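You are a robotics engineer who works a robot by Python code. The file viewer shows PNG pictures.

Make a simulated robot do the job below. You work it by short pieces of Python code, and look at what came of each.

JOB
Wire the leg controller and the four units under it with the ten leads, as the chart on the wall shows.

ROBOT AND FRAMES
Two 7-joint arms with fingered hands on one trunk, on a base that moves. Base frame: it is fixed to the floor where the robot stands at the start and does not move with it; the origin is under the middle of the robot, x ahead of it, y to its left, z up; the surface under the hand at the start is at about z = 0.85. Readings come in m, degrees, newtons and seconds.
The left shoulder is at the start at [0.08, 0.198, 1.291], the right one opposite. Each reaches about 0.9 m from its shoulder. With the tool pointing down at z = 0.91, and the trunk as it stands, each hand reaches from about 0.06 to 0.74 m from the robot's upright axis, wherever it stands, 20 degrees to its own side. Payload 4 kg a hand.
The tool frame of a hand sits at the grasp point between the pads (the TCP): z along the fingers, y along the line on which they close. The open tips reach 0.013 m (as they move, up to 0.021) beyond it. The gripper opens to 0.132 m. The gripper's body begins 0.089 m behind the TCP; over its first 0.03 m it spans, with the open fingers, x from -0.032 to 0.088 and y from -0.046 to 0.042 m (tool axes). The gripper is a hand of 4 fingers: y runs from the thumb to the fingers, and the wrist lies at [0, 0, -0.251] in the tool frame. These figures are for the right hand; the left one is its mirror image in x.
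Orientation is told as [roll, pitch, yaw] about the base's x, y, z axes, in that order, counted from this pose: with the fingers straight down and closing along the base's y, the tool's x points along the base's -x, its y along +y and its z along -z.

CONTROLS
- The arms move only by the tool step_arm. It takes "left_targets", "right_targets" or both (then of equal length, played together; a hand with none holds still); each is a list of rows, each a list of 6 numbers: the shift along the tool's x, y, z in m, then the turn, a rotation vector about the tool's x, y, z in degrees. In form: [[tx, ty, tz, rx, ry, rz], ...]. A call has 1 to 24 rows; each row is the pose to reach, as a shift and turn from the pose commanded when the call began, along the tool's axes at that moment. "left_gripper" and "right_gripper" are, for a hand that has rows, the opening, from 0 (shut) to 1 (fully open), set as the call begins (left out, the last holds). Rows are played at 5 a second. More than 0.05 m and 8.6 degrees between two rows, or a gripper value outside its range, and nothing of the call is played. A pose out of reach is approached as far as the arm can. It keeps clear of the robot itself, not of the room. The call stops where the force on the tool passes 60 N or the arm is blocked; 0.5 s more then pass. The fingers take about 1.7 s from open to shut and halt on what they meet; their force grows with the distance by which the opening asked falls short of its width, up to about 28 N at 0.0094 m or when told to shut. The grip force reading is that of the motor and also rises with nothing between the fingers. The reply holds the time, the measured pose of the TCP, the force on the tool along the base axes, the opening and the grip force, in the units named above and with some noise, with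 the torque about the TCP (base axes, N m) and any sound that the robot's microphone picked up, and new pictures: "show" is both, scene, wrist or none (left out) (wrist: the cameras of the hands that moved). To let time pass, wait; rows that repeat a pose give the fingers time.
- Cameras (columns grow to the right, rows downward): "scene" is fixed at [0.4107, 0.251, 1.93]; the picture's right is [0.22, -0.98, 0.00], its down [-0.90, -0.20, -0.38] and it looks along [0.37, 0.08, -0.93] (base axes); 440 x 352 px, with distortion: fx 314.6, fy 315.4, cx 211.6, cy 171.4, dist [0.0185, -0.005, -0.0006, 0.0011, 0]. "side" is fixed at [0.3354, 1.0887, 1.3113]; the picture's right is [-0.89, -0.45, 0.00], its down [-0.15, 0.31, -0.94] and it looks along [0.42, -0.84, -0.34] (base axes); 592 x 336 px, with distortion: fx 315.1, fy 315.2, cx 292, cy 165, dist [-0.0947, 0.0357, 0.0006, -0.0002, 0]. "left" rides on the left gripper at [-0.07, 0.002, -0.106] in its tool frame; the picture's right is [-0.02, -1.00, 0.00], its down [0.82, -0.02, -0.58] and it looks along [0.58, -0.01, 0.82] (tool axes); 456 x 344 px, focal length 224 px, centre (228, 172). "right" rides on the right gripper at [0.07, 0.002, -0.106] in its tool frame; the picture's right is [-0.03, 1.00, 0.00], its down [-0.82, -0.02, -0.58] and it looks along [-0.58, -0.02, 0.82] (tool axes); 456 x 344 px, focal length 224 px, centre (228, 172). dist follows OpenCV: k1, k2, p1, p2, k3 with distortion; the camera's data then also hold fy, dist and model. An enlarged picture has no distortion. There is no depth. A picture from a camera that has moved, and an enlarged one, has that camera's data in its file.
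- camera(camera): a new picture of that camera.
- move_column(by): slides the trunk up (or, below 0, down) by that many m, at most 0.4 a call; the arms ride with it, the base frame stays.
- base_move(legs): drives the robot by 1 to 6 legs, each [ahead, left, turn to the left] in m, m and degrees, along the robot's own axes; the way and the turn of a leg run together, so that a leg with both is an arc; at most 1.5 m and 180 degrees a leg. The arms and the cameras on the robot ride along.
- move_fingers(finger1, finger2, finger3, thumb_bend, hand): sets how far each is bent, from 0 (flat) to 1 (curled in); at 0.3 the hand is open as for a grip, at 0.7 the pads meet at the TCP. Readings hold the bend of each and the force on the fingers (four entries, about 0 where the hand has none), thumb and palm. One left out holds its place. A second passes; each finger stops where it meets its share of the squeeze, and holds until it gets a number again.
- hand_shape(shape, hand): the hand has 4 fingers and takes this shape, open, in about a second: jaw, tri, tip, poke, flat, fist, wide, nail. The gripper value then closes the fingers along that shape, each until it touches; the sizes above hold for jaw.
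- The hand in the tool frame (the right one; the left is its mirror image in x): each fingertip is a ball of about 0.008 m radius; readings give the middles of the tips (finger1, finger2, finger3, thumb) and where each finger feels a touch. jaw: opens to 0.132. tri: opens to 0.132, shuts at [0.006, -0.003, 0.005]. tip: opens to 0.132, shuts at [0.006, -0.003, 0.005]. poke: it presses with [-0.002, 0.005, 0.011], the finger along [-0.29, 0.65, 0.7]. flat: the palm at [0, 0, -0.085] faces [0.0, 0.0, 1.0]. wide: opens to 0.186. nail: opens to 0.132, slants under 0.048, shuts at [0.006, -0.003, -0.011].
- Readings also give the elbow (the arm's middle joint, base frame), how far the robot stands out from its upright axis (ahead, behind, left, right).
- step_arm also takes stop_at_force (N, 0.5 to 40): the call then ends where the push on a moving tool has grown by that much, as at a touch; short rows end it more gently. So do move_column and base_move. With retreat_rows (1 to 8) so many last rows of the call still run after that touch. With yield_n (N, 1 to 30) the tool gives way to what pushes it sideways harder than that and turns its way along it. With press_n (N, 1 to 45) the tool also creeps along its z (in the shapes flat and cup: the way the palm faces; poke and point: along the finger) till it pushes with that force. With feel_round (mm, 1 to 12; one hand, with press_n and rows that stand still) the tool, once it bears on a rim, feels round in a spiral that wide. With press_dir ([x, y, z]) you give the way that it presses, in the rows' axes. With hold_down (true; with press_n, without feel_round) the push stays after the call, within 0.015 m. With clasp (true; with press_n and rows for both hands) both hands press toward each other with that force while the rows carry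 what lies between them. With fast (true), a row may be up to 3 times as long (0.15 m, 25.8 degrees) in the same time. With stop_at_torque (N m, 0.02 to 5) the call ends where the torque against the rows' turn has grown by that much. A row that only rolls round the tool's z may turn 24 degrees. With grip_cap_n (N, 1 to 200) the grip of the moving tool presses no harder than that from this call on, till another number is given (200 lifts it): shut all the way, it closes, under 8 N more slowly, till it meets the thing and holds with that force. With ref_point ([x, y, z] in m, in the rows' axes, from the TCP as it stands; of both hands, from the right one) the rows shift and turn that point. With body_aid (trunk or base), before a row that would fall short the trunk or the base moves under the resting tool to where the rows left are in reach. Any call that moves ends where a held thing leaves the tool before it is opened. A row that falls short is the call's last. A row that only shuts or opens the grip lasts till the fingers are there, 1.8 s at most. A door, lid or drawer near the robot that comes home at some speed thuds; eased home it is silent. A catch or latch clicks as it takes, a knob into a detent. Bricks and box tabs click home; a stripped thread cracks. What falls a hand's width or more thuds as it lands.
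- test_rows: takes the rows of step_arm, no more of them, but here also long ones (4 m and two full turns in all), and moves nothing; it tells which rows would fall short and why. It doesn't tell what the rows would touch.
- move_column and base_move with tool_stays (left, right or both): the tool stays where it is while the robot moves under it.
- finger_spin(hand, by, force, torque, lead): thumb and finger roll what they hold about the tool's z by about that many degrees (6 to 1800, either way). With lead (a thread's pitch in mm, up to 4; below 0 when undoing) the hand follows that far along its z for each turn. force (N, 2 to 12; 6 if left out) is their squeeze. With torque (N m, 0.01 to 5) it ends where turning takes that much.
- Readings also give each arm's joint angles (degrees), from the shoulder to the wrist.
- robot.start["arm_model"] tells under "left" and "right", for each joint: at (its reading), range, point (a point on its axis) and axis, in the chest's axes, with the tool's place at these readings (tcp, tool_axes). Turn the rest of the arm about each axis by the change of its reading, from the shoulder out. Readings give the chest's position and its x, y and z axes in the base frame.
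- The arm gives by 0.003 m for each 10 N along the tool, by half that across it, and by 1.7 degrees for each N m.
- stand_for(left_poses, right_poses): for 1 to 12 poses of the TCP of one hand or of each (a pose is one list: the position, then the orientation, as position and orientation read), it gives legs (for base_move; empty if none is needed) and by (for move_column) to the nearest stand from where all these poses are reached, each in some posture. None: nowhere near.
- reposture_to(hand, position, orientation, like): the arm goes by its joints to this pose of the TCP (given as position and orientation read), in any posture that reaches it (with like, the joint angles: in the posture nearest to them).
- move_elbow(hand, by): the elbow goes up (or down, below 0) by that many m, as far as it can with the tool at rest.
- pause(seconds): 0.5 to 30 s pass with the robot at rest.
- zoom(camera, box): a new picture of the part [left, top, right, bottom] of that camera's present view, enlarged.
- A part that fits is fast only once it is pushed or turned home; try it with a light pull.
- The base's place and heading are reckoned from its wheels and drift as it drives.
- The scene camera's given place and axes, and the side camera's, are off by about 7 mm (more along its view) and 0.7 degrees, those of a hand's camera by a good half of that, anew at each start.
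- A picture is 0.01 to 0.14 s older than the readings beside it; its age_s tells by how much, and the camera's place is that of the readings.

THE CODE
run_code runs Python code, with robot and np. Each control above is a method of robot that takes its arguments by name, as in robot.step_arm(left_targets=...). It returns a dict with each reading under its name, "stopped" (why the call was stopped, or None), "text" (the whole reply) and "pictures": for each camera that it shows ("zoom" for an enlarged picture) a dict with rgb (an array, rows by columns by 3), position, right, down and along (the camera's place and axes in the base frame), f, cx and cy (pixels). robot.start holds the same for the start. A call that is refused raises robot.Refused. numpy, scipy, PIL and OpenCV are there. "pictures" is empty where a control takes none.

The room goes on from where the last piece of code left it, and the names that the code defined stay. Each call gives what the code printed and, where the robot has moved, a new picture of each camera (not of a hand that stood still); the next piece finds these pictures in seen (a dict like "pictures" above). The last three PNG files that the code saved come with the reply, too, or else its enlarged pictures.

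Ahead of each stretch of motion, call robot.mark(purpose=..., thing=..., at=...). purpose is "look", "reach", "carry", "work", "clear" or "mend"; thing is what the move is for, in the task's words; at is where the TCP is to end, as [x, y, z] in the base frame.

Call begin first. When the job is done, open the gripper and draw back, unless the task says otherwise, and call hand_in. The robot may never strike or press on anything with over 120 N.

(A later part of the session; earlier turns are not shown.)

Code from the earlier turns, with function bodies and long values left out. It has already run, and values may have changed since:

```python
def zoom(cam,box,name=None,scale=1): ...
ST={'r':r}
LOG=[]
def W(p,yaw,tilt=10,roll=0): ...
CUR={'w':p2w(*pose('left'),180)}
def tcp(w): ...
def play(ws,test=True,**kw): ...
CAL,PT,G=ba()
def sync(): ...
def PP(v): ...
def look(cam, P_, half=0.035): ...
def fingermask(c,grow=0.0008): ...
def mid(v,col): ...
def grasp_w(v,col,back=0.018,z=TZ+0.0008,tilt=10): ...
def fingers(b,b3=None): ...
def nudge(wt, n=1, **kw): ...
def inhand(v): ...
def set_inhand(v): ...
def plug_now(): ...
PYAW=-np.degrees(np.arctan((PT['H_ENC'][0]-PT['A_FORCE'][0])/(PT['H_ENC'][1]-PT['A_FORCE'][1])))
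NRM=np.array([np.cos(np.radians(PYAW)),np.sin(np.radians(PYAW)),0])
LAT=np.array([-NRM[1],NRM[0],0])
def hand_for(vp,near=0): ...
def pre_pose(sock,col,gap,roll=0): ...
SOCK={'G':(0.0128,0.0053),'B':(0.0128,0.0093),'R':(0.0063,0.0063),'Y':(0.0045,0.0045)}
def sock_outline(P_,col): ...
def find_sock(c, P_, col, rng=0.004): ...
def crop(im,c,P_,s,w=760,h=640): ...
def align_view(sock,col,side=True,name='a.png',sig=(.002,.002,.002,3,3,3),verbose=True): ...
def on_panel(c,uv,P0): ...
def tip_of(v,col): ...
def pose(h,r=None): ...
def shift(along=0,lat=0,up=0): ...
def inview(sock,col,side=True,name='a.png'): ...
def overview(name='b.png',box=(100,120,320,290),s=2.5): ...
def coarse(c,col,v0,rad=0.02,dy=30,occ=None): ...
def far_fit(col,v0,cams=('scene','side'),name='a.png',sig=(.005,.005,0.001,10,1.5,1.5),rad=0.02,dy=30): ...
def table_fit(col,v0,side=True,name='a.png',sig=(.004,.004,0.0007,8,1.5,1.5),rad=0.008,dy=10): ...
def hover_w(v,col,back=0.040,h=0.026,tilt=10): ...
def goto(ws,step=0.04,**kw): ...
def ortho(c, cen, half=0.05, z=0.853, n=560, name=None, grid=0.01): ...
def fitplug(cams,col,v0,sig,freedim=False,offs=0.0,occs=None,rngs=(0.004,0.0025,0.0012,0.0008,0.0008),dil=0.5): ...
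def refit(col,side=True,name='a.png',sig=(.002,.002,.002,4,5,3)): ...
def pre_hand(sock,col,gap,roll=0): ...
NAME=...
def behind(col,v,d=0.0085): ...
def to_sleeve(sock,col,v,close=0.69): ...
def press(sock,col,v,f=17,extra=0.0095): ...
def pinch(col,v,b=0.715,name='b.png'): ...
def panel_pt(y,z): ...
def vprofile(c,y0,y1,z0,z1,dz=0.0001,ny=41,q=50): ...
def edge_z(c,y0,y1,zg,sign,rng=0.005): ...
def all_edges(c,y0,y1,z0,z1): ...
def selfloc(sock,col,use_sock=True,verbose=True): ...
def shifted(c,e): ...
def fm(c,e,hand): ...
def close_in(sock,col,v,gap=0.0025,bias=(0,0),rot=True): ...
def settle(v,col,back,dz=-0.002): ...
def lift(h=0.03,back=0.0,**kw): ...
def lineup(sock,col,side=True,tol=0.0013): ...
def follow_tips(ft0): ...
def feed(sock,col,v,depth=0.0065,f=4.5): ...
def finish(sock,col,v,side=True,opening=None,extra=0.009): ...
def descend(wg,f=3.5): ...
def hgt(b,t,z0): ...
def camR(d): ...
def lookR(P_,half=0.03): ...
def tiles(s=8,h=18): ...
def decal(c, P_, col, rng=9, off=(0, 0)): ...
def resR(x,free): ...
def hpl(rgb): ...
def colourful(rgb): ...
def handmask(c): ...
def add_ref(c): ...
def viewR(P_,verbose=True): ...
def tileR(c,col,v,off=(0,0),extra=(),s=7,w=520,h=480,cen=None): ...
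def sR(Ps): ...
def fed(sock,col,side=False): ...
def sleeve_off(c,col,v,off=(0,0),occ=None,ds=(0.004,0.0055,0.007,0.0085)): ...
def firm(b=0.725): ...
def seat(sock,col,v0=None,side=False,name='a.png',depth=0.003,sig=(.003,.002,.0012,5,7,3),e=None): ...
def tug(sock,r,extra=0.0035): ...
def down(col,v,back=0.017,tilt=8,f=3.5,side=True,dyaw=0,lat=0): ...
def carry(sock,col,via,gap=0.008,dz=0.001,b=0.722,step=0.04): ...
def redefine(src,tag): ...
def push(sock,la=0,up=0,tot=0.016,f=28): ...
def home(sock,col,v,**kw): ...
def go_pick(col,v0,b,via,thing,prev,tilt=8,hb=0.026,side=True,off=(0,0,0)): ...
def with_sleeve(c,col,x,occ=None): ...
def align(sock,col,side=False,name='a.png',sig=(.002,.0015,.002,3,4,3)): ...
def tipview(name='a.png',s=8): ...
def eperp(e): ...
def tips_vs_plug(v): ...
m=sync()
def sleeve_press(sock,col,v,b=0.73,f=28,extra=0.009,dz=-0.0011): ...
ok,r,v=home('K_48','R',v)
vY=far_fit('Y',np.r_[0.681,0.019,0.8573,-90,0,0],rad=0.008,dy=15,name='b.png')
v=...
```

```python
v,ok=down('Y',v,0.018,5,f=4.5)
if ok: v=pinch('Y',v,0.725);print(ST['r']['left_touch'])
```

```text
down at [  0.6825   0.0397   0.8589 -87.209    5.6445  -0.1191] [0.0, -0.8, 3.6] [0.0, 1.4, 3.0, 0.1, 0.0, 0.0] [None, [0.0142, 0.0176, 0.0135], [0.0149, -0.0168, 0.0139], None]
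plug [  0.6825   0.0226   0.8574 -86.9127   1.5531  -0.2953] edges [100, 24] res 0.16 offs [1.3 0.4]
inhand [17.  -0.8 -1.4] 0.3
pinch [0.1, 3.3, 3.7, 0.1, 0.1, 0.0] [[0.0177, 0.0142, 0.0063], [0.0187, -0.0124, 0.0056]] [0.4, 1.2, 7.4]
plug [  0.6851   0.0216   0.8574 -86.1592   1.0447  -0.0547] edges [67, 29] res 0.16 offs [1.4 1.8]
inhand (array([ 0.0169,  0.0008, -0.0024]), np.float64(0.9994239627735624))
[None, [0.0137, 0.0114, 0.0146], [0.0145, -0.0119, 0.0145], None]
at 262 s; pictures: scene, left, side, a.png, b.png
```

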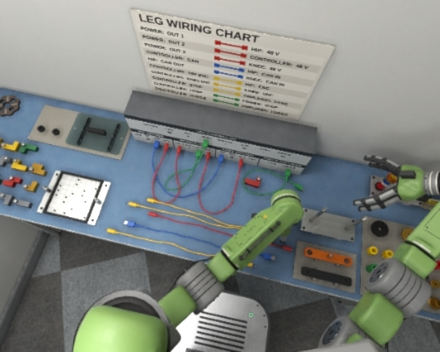

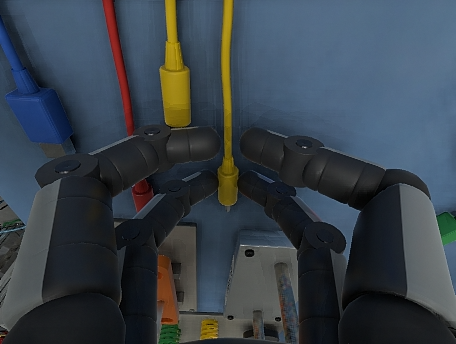

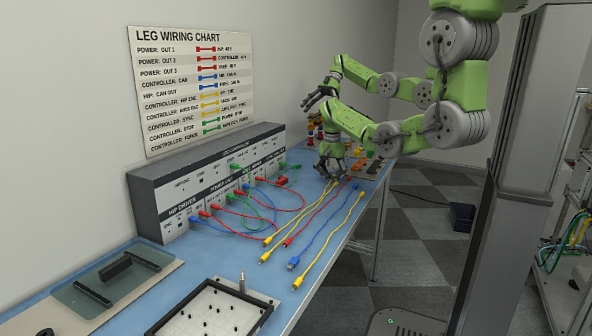

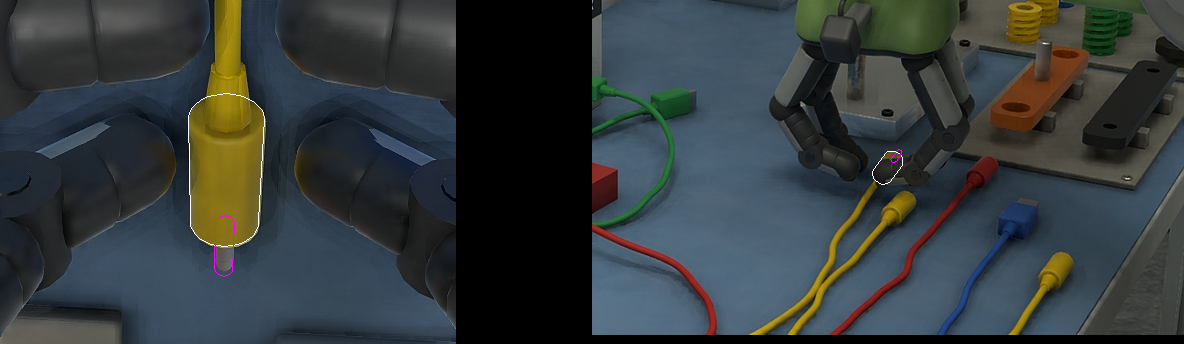

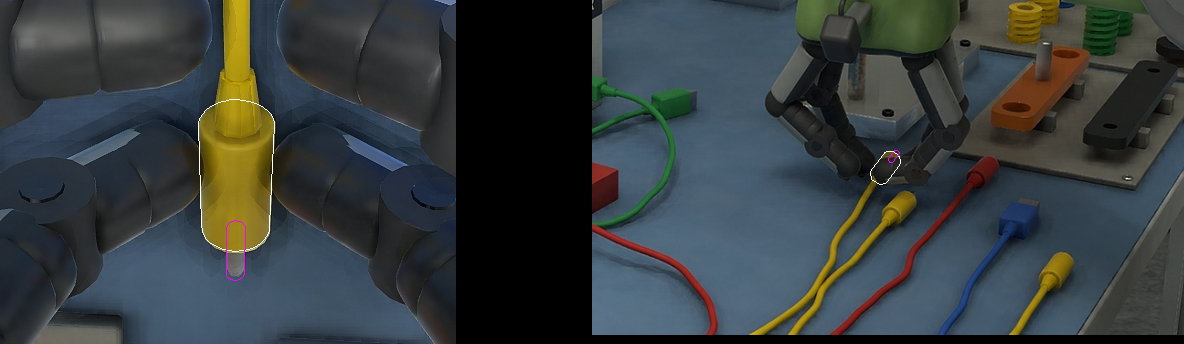

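```python
m=CUR['w'].copy();r=play([m+[0,0,0.0016,0,0,0]],test=False);print(r['left_contact_force'],r['left_finger forces'],r['left_fingertips'][1:3],r['left_touch'])
v=pinch('Y',v,0.725);print(ST['r']['left_touch'])
```

```text
[0.1, -0.3, 4.9] [0.0, 2.4, 2.4, 0.0, 0.0, 0.1] [[0.0175, 0.0164, 0.0071], [0.0174, -0.0169, 0.0072]] [None, [0.0145, 0.0157, 0.0164], [0.0146, -0.0164, 0.0158], None]
pinch [0.1, 5.5, 6.2, 0.0, 0.1, 0.0] [[0.0176, 0.0115, 0.005], [0.0179, -0.0113, 0.0054]] [0.1, -0.4, 1.9]
plug [  0.6865   0.0207   0.8575 -86.0705   1.6487   0.0355] edges [54, 37] res 0.2 offs [2.  2.5]
inhand (array([ 0.0181,  0.0014, -0.0026]), np.float64(1.0725539564011228))
[None, [0.0176, 0.0066, 0.0078], [0.0176, -0.0073, 0.0079], None]
at 264 s; pictures: scene, side, b.png
```

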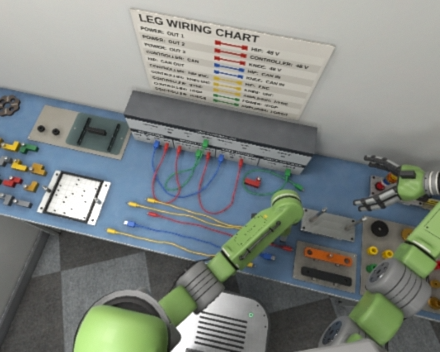

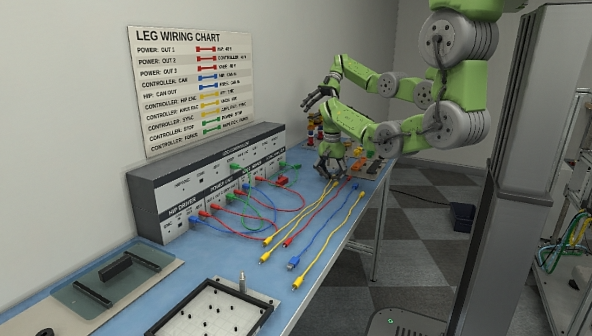

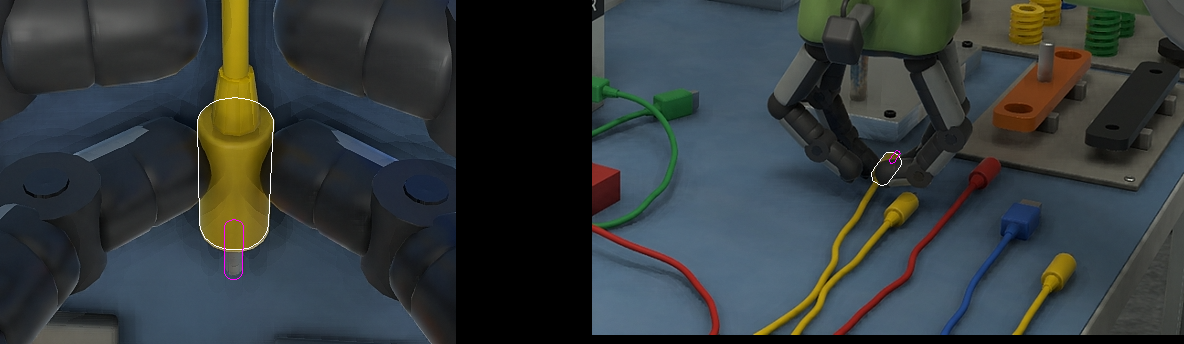

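```python
def carry(sock,col,via,gap=0.008,dz=0.0,b=0.722,step=0.04,fmin=4.0,roll=0):
    wt=pre_hand(sock,col,gap,roll);wt[2]+=dz
    robot.mark(purpose='carry',thing={'B':'blue','R':'red','Y':'yellow','G':'green'}[col]+' lead plug to '+NAME[sock],at=tcp(wt))
    ft0=np.array(ST['r']['left_fingertips'])[1:3].mean(0);sync()
    r=goto(via(wt)+[wt],step=step);print('arrived',r['left_contact_force'],r['left_finger forces'],r['left_fingertips'][1:3],r['left_touch'],wt);follow_tips(ft0)
    if r['stopped'] or min(r['left_finger forces'][1:3])<1.5: print('LOST?');return None
    if min(r['left_finger forces'][1:3])<fmin: firm(b)
    return align(sock,col)[0]
print(SOCK['Y'])
v0=v.copy();v0[4]=0;set_inhand(v0)
m=sync()
v=carry('K_ENC','Y',lambda wt:[m+[0.0,0.006,0.024,0,0,0],W([0.715,0.11,0.905],-55,5),W([0.765,0.172,0.912],-15,5),W([0.83,0.185,0.897],wt[3],wt[4])],gap=0.008)
```

```text
(0.0045, 0.0045)
arrived [-0.3, 1.1, 0.0] [0.1, 4.8, 4.8, 0.1, 0.0, 0.1] [[0.0176, 0.0115, 0.005], [0.0179, -0.0113, 0.0054]] [None, [0.0181, 0.0061, 0.007], [0.0187, -0.0064, 0.007], None] [ 0.8643  0.1855  0.8837 -1.9716  5.5437 -0.0001]
selfloc [0.16, -0.08, ('sock', np.float64(0.35))] area 1.05 e mm [ 0.8 -0.3 -0.3]
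sleeve -0.4 mm -> pitch 0.6
angles [-1.   0.6  0.8] moved in hand [ 0.9 -0.2 -1.4] [-0.3  0.7  0. ] [41, 39] 0.14 offs [ 0.5  1.5  0.  -0. ] [ 0.32 -0.14]
TIP from socket mm: along -11.0 lateral 3.1 up 1.7
at 267 s; pictures: scene, left, side, a.png
```

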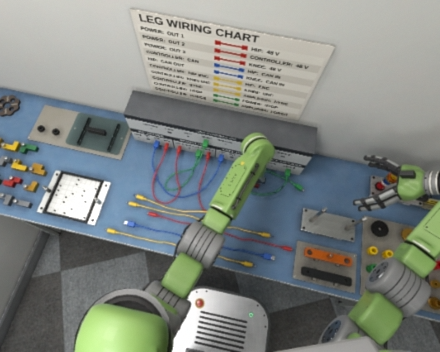

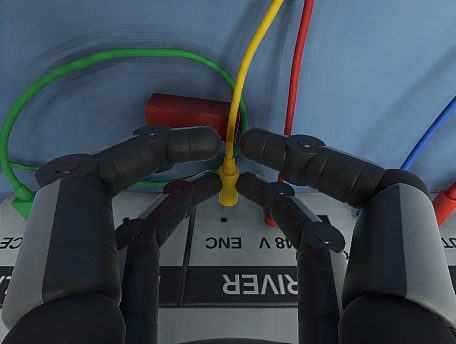

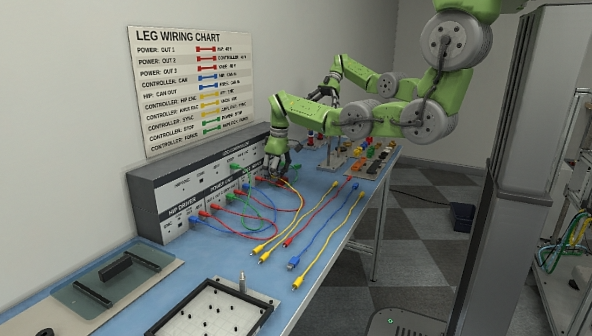

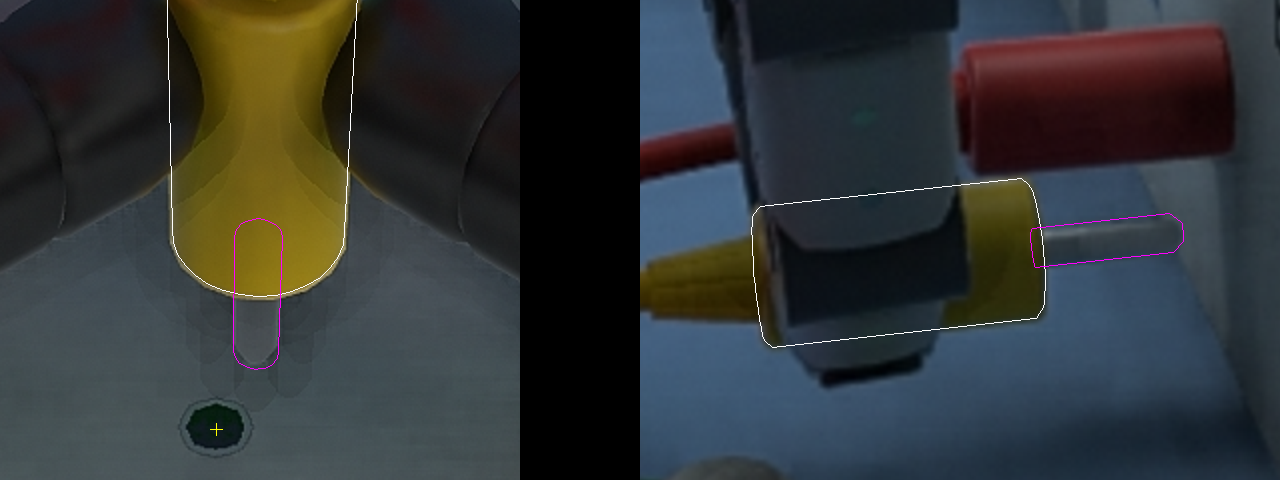

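```python
print((LOG[-1][1]-LOG[-1][0])[:3]*1e3)
def first_in(sock,col,v,gap=0.0035,g=0.75):
    e=tip_of(v,col)-PT[sock];return close_in(sock,col,v,gap,bias=((1-g)*(e@LAT),(1-g)*e[2]))
r=first_in('K_ENC','Y',v)
v,S=align('K_ENC','Y')
```

```text
[-3.0604  3.0327  2.7334]
asked [ 7.5 -2.5 -1.3] [0.7, 0.5, -0.1]
selfloc [-0.6, -1.04, ('sock', np.float64(-0.23))] area 1.03 e mm [ 1.5  0.1 -1.4]
sleeve 0.8 mm -> pitch 1.3
angles [-1.2  1.3  0.5] moved in hand [-0.2 -0.   0.2] [-0.2  0.4 -0. ] [46, 38] 0.26 offs [ 0.5  1.4  0.  -0. ] [ 0.54 -0.07]
TIP from socket mm: along -2.3 lateral -0.7 up -0.7
at 268 s; pictures: scene, left, side, a.png
```

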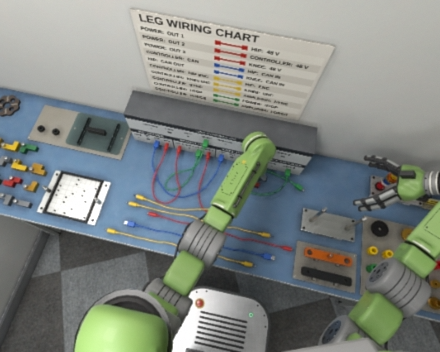

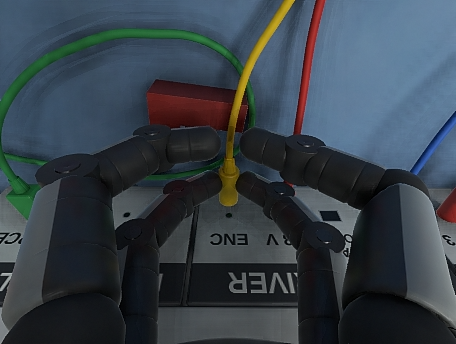

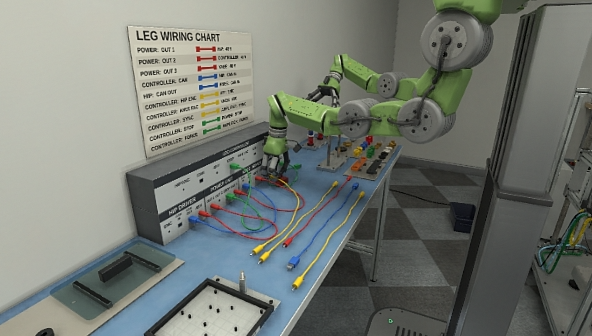

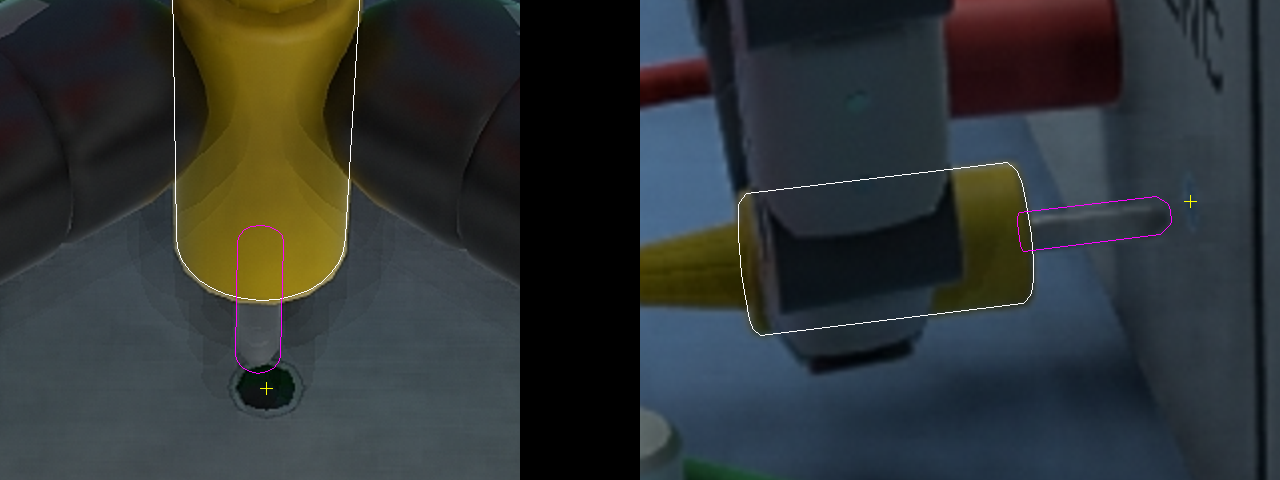

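```python
v2=v.copy();v2[2]-=0.0002
r=feed('K_ENC','Y',v2,depth=0.007,f=3);print(r['left_touch']);v=fed('K_ENC','Y')
```

```text
STOPPED stopped in row 3 (left hand): the force on the tool changed by as much as was asked; the commanded pose now lies on the row's line, as far along as the tool got
feed [-0.9, 0.4, -0.2] [5.1, 4.7] moved [7.1 1.4 1.2] asked [9.3 0.6 0.9]
[None, [0.0177, 0.0063, 0.0069], [0.0183, -0.0066, 0.0069], None]
sleeve 1.4 mm -> pitch 3.0
FRONT from socket mm: along -9.4 lateral 0.4 up -0.4 [-2.8  3.   0.4] [54, 38] 0.3 e [ 1.5 -0.  -0.4] offs [ 0.3  1.1  0.  -0. ]
at 269 s; pictures: scene, left, side, a.png
```

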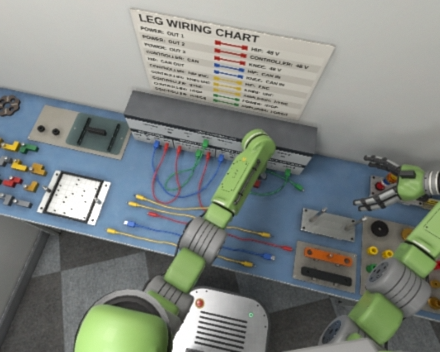

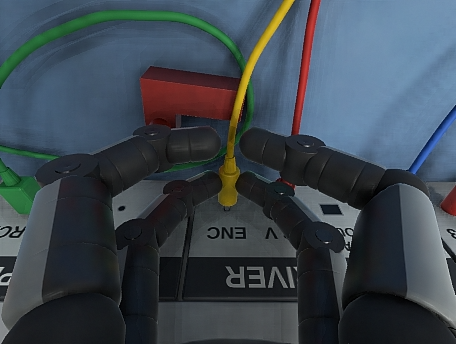

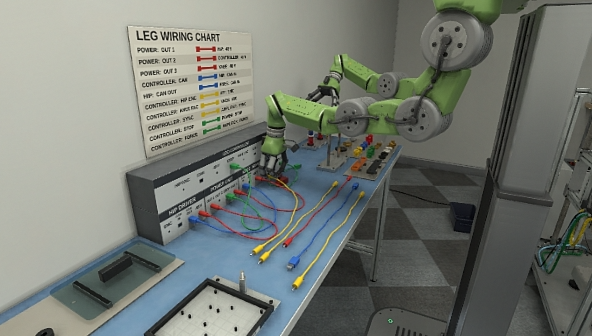

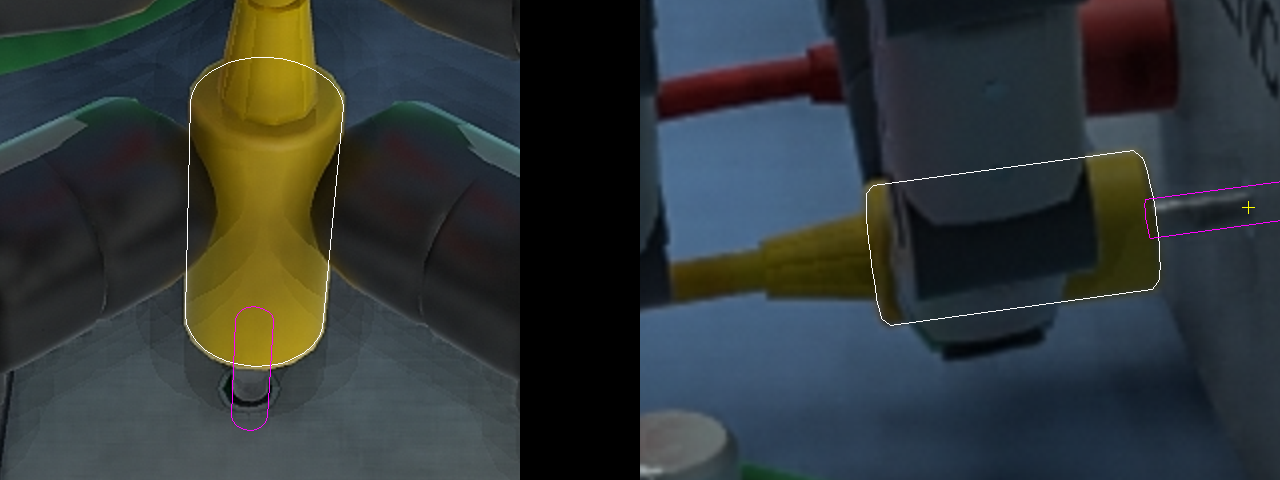

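```python
def feed_more(sock,col,v,d=0.003,f=3.5):
    m=sync();la=0.026*np.radians(v[3]-PYAW);up=0.026*np.radians(v[4])*0.8
    robot.mark(purpose='work',thing='plug into '+NAME[sock],at=tcp(m+shift(d,la,up)))
    r=play([m+shift(d*0.3,la,up),m+shift(d,la,up)],test=False,stop_at_force=f);print('more',r['left_contact_force'],r['left_finger forces'][1:3],r['left_touch'],((CUR['m']-m)[:3]*1e3).round(1))
    v0=v.copy();v0[:3]+=NRM*min(d,(CUR['m']-m)[:3]@NRM);v0[3:5]=PYAW,0.5
    return seat(sock,col,v0)
v=feed_more('K_ENC','Y',v,0.0035)
```

```text
more [-2.9, 0.3, 0.1] [4.9, 5.1] [None, [0.0181, 0.0061, 0.0069], [0.0169, -0.0061, 0.0069], None] [ 2.2 -1.8 -0.5]
sleeve 1.3 mm -> pitch 0.9
FRONT from socket mm: along -7.5 lateral -0.5 up 0.3 [-0.8  0.9  0.4] [56, 38] 0.26 e [ 1.2 -0.  -1.9] offs [-0.1  0.5 -0.  -0. ]
at 270 s; pictures: scene, side, a.png
```

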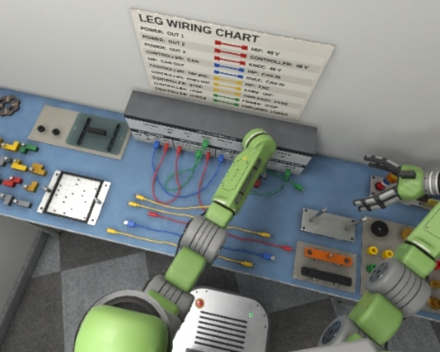

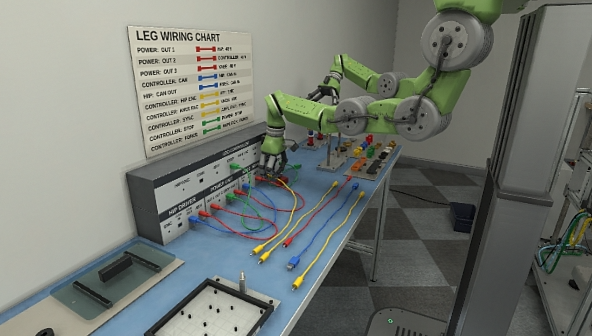

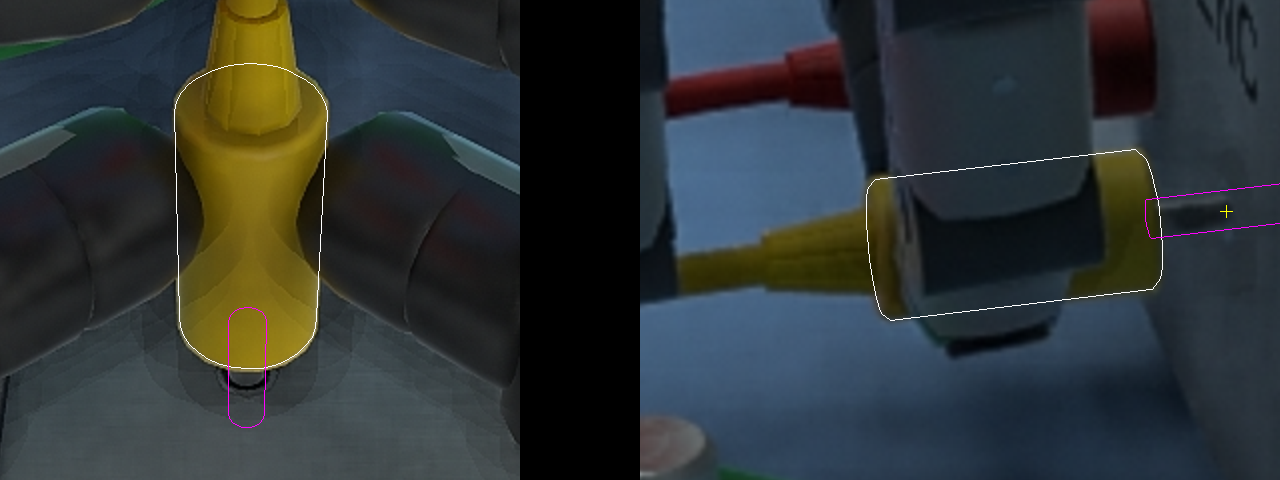

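```python
ok,r,v=home('K_ENC','Y',v)
sc,s=overview('c.png',(100,120,340,290),2.5)
```

```text
sleeve 0.6 mm -> pitch 4.4
FRONT from socket mm: along -7.3 lateral -0.3 up 0.2 [-1.8  4.4  0.4] [99, 38] 0.29 e [ 1.2 -0.   0.1] offs [ 0.2 -1.3 -0.1  0. ]
at sleeve, err [-0.6 -0.3 -0.5]
sleeve [0.1, 7.6, 7.7, 0.0, 0.0, 0.1] [-1.0, 0.2, -0.7] [[0.0173, 0.009, 0.0044], [0.0184, -0.0088, 0.0035]] [None, [0.0195, 0.0032, 0.0039], [0.0189, -0.0028, 0.0046], None]
t 274.4 stopped: None
   contact_force [-17.5, 0.3, 0.5]
   finger forces [0.0, 10.2, 11.3, 0.1, 0.0, 0.1]
   fingertips [[-0.0182, 0.0126, -0.0106], [0.0173, 0.009, 0.0044], [0.0184, -0.0088, 0.0035], [-0.0181, -0.012, -0.0109]]
  >> heard: snap
moved [11.4 -0.5  2.4] asked [17.2 -0.9  4.1]
no sleeve seen
FRONT from socket mm: along 0.5 lateral 0.1 up 0.2 [-0.7  0.2 -0. ] [67, 69] 0.15 e [ 2.1 -0.  -0.1] offs [ 0.3  1.   0.  -0. ]
pull [4.5, 0.0, -2.7] [7.9, 7.5] []
no sleeve seen
FRONT from socket mm: along 0.4 lateral 0.5 up 0.3 [-1.2 -1.2  0. ] [71, 76] 0.15 e [ 1.3 -0.  -0.9] offs [ 0.4  1.2  0.  -0. ]
at 275 s; pictures: scene, left, side, b.png, a.png, c.png
```

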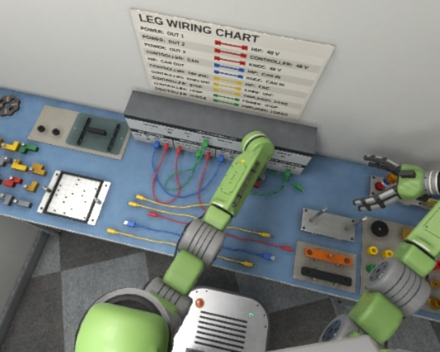

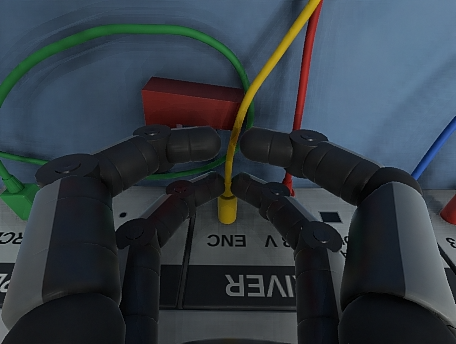

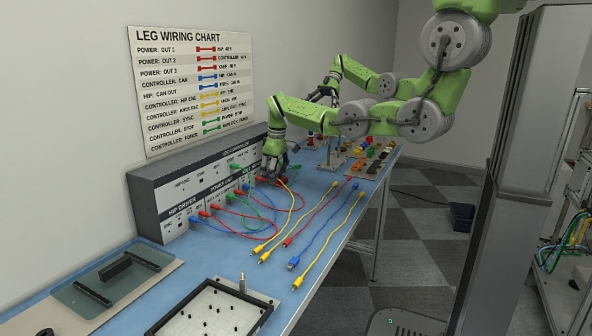

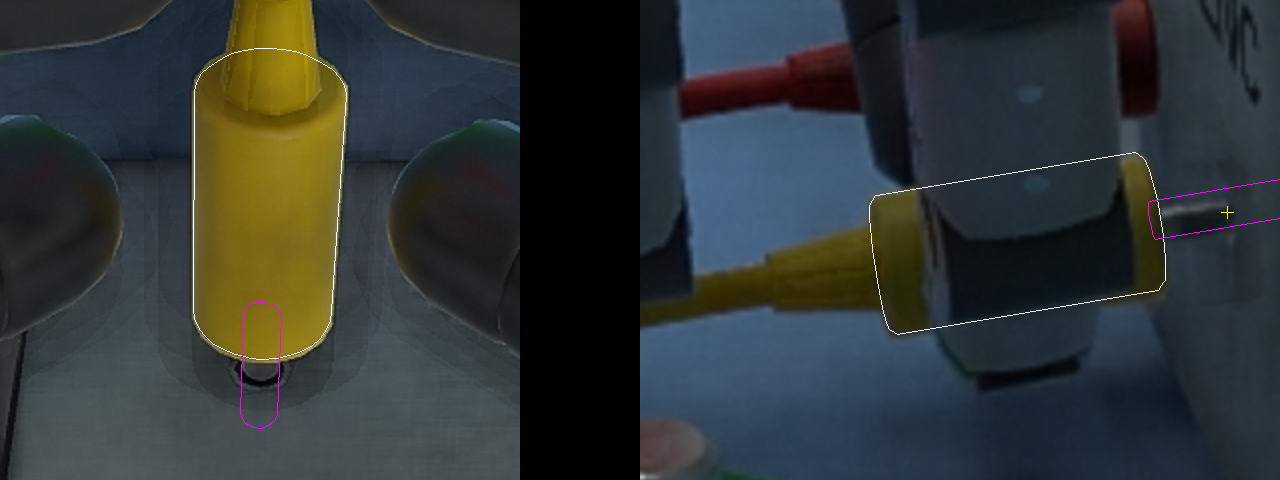

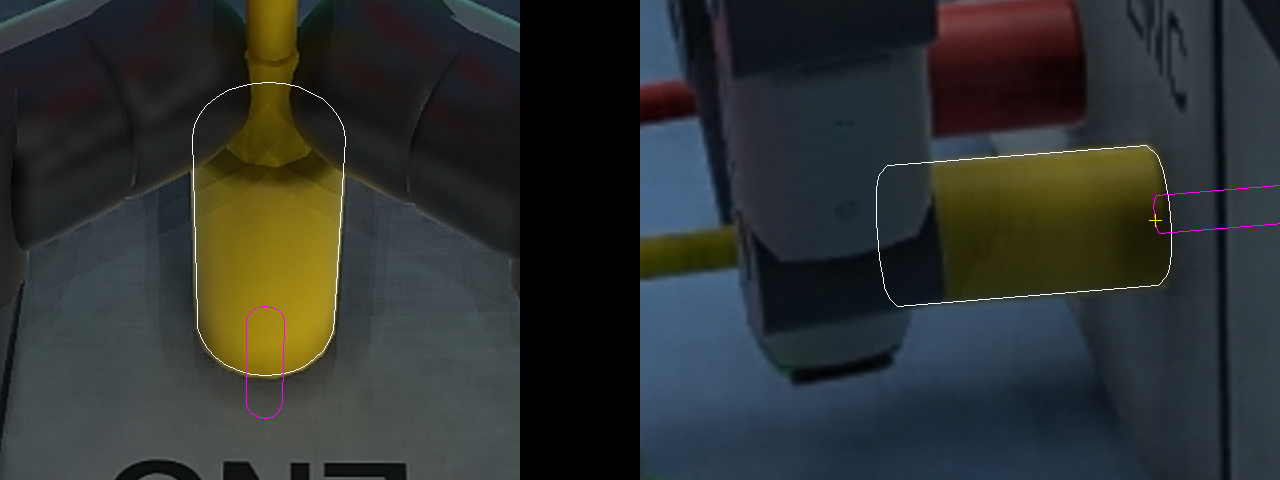

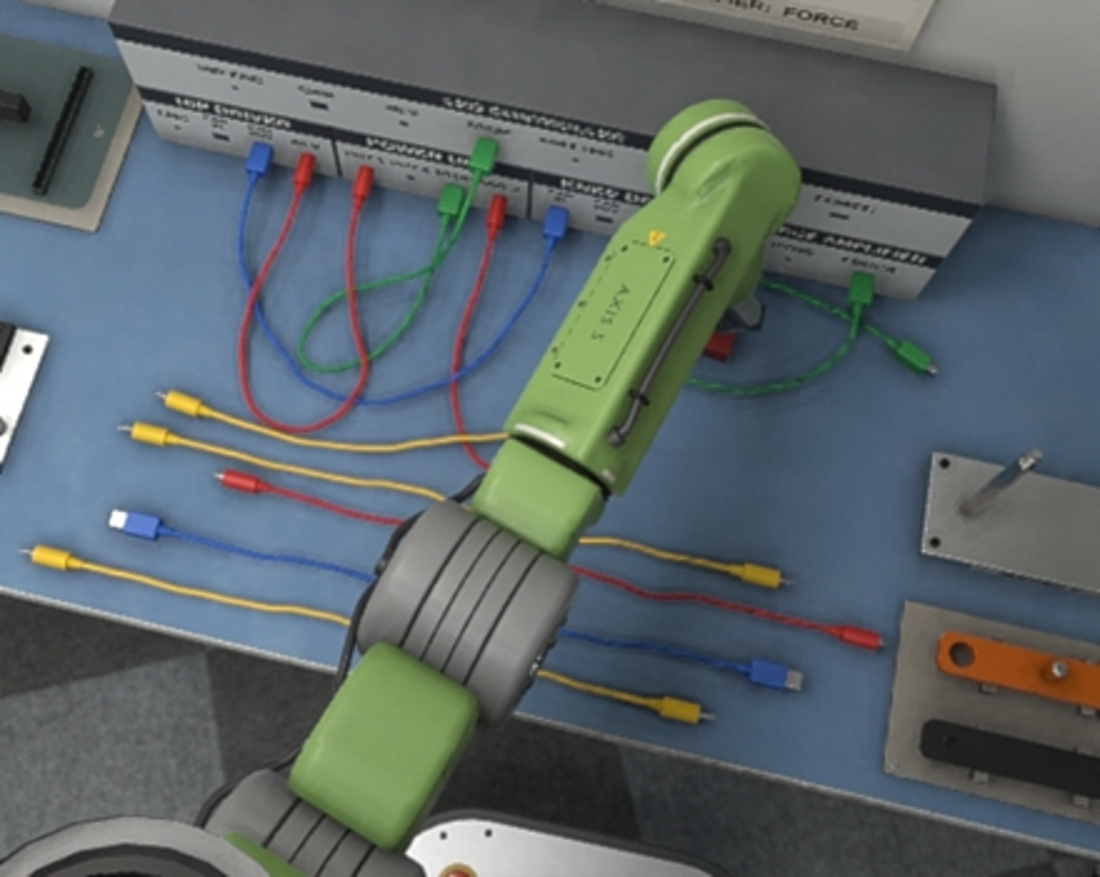

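```python
vY=far_fit('Y',np.r_[0.692,0.558,0.8573,78,0,0],rad=0.009,dy=15,name='b.png')
v=go_pick('Y',vY,0.647,lambda m,wh:[m+[-0.010,0.002,0.04,0,0,0],W([0.745,0.25,0.945],22,6),W([0.69,0.44,0.925],68,6)],'yellow lead, plug for CONTROLLER KNEE ENC','yellow plug in KNEE ENC',tilt=6)
```

```text
plug [ 0.6937  0.5615  0.8572 81.9688 -0.4494 -0.0368] edges [100, 94] res 0.07 q 0.44
STOPPED stopped in row 11 (right hand): the arm was blocked; the commanded pose is now the measured one
[-0.9, -0.1, 0.5] [[0.0182, 0.0182, 0.0053], [0.0175, -0.0178, 0.0051]]
plug [ 0.6946  0.5611  0.8571 82.5745 -0.091  -0.0777] edges [68, 95] res 0.13 offs [1.7 1. ]
at 279 s; hardest press of base, trunk or arm so far: 112 N; pictures: scene, left, side, b.png, a.png
```

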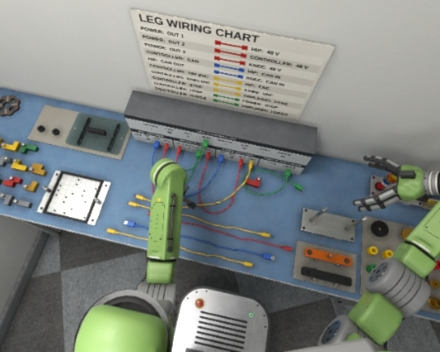

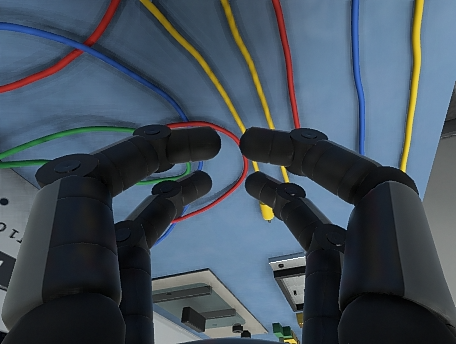

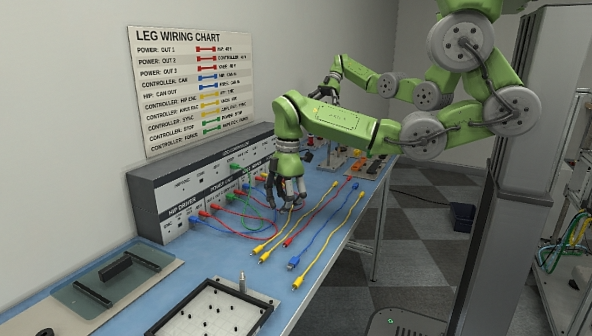

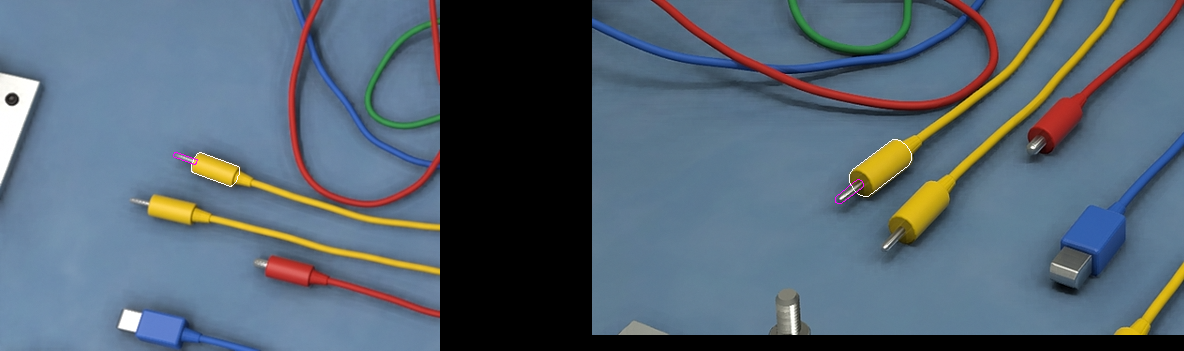

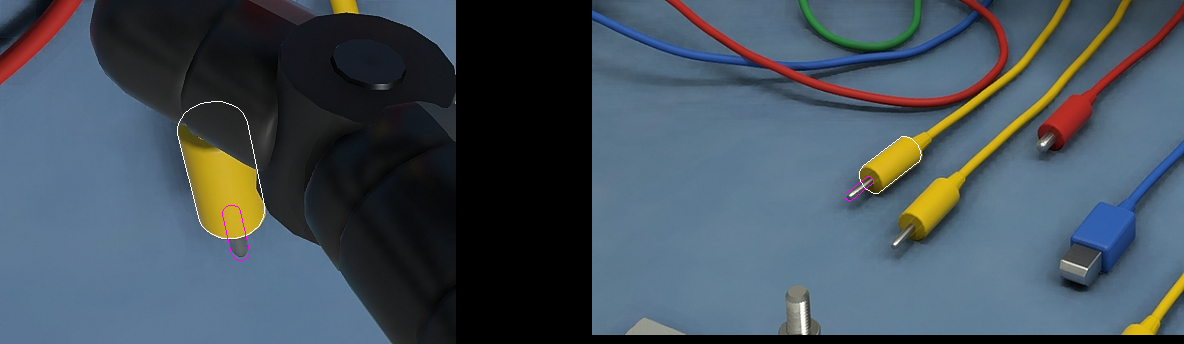

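```python
print(ST['r']['text'])
p=zoom('side',(270,0,592,183),'a.png',2)
p=zoom('scene',(220,150,440,326),'b.png',2.2)
p=zoom('right',(0,0,456,344),'c.png',2)
```

```text
clock: 279.5
left_position: [0.6888, 0.4258, 0.9212]
left_orientation: [-0.1, 5.5, -113.5]
left_contact_force: [-0.9, -0.1, 0.5]
left_ft_torque: [-0.01, -0.03, 0.04]
left_opening: 0.009
left_finger_force: 0.1
left_shape: fingers
left_bend: [0.73, 0.64, 0.64, 0.58]
left_finger forces: [0.1, 0.1, 0.0, 0.0, 0.1, 0.0]
left_fingertips: [[-0.0182, 0.0126, -0.0106], [0.0182, 0.0182, 0.0053], [0.0175, -0.0178, 0.0051], [-0.0181, -0.012, -0.0109]]
left_joint angles: [8.7, -41.8, 95.3, 50.3, 39.4, -125.4, 10.4]
left_elbow: [0.3767, 0.3531, 1.1331]
right_position: [0.8181, -0.1375, 1.0719]
right_orientation: [0.2, -44.9, 79.8]
right_contact_force: [-0.5, 0.5, 0.6]
right_ft_torque: [-0.01, 0.04, -0.01]
right_opening: 0.1319
right_finger_force: 0.0
right_shape: jaw
right_bend: [0.3, 0.3, 0.3, 0.3]
right_finger forces: [0.0, 0.1, 0.0, 0.0, 0.0, 0.0]
right_fingertips: [[0.0175, 0.0742, 0.0049], [-0.0178, 0.0743, 0.005], [-0.0172, -0.0743, 0.0049], [0.0188, -0.0741, 0.0044]]
right_joint angles: [31.0, 18.0, 65.4, 25.4, 155.5, 162.3, -73.0]
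right_elbow: [0.5278, -0.1608, 1.1873]
left joints allow a turn about the tool's z of: [210.0, -160.0]
the left upper arm leant on something, up to 116 N
trunk travel left (down, up): [-0.74, 0.1]
robot x, y, heading: [0.2515, 0.1492, 0.4]
stands out: [0.65, 0.275, 0.319, 0.531]
chest position: [0.2552, 0.1479, 1.3309]
chest axes: [[1.0, 0.0092, -0.0023], [-0.0092, 1.0, 0.0005], [0.0023, -0.0005, 1.0]]
hardest press of base, trunk or arm so far: 112 N
stops so far: 1
stopped in row 11 (right hand): the arm was blocked; the commanded pose is now the measured one
at 279 s; hardest press of base, trunk or arm so far: 112 N; pictures: a.png, b.png, c.png
```

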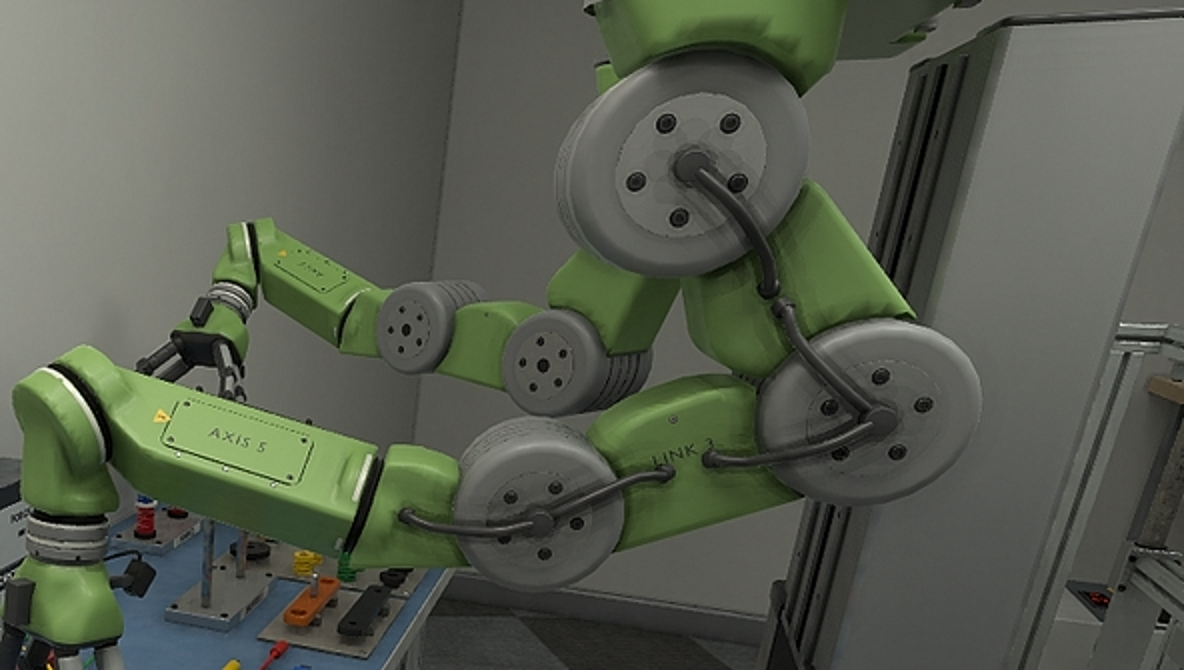

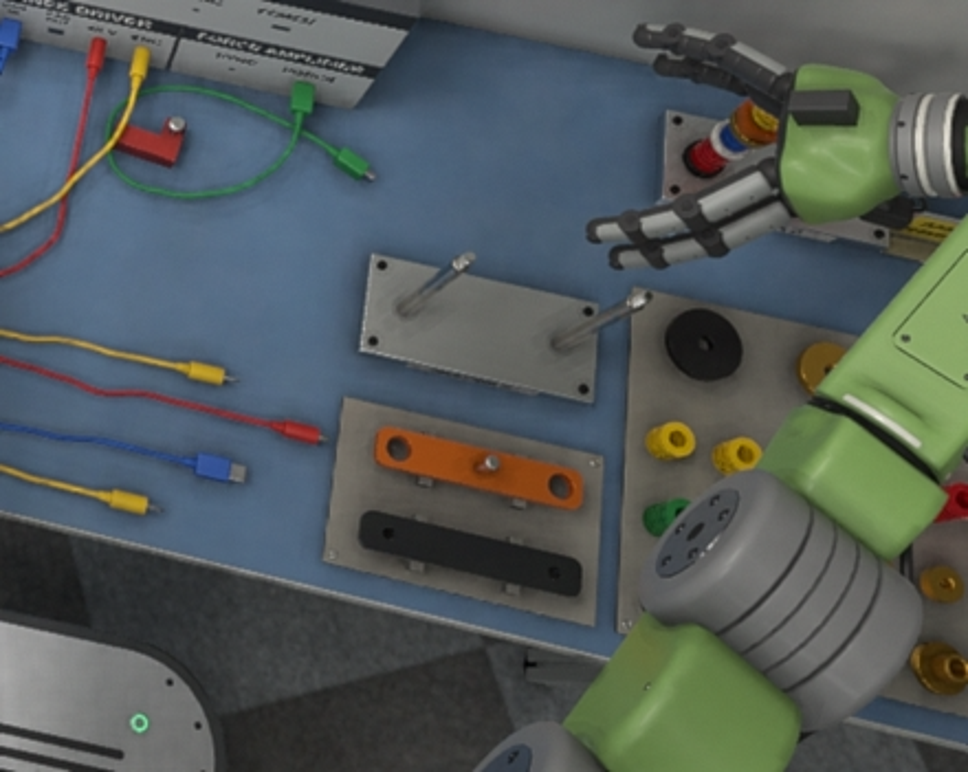

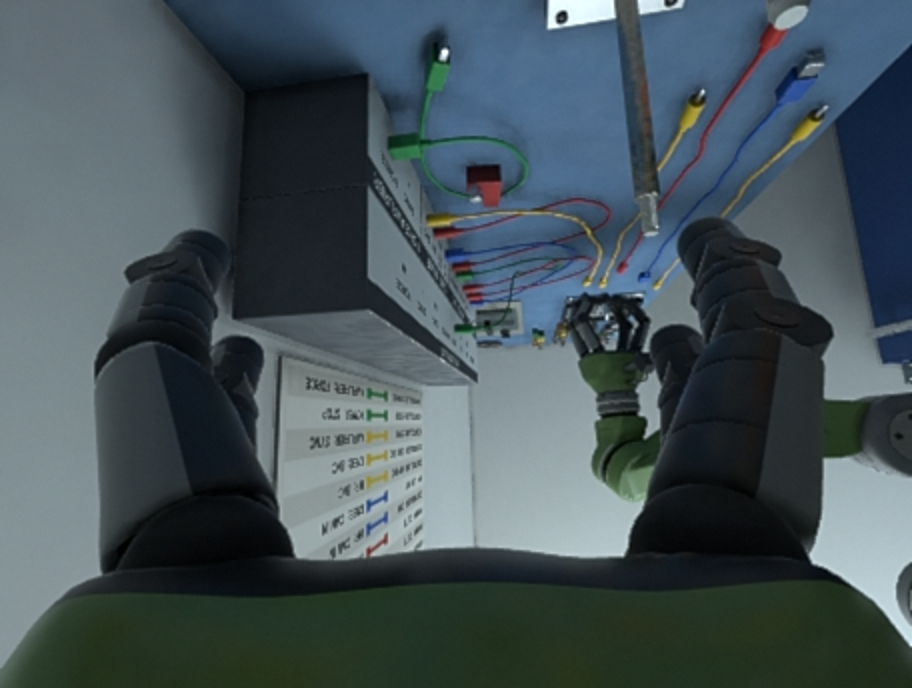

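```python
AM=robot.start['arm_model']['left'];print(AM)
print([l for l in robot.start['text'].split('\n') if l.startswith(('chest','left_joint','left_elbow','stands','robot x'))])
p=zoom('side',(400,0,592,336),'a.png',1.5);print(p['rgb'].shape)
p=zoom('scene',(0,200,260,352),'b.png',2.2)
```

```text
{'at': [29.37, -4.39, 93.81, 22.81, 58.93, -146.49, 119.53], 'range': [[-107.0, 107.0], [-66.0, 124.0], [-26.0, 95.0], [2.0, 147.0], [-164.0, 164.0], [-164.0, 164.0], [-172.0, 172.0]], 'point': [[0.076, 0.1959, 0.1006], [0.0763, 0.196, 0.0006], [0.0656, 0.1899, -0.1669], [0.2121, 0.2724, -0.1321], [0.3028, 0.3234, -0.1282], [0.4699, 0.4175, -0.0491], [0.4703, 0.4177, -0.1191]], 'axis': [[-0.0029, -0.0012, 1.0], [0.4904, -0.8715, 0.0004], [0.4904, -0.8715, 0.0004], [0.4904, -0.8715, 0.0004], [-0.8056, -0.4536, -0.3811], [-0.4302, -0.7547, 0.4953], [-0.0057, -0.0032, 1.0]], 'slides': [False, False, False, False, False, False, False], 'tcp': [0.4714, 0.4183, -0.3004], 'tool_axes': [[-1.0, 0.0007, -0.0057], [0.0007, 1.0, 0.0032], [0.0057, 0.0032, -1.0]]}
['left_joint angles: [29.4, -4.4, 93.8, 22.8, 58.9, -146.5, 119.5]', 'left_elbow: [0.216, 0.2763, 1.1557]', 'robot x, y, heading: [0.0014, -0.0021, 0.1]', 'stands out: [0.676, 0.275, 0.504, 0.283]', 'chest position: [0.0034, 0.0006, 1.2899]', 'chest axes: [[1.0, 0.0, -0.0029], [0.0, 1.0, -0.0012], [0.0029, 0.0012, 1.0]]']
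(335, 592, 3)
at 279 s; hardest press of base, trunk or arm so far: 112 N; pictures: a.png, b.png
```

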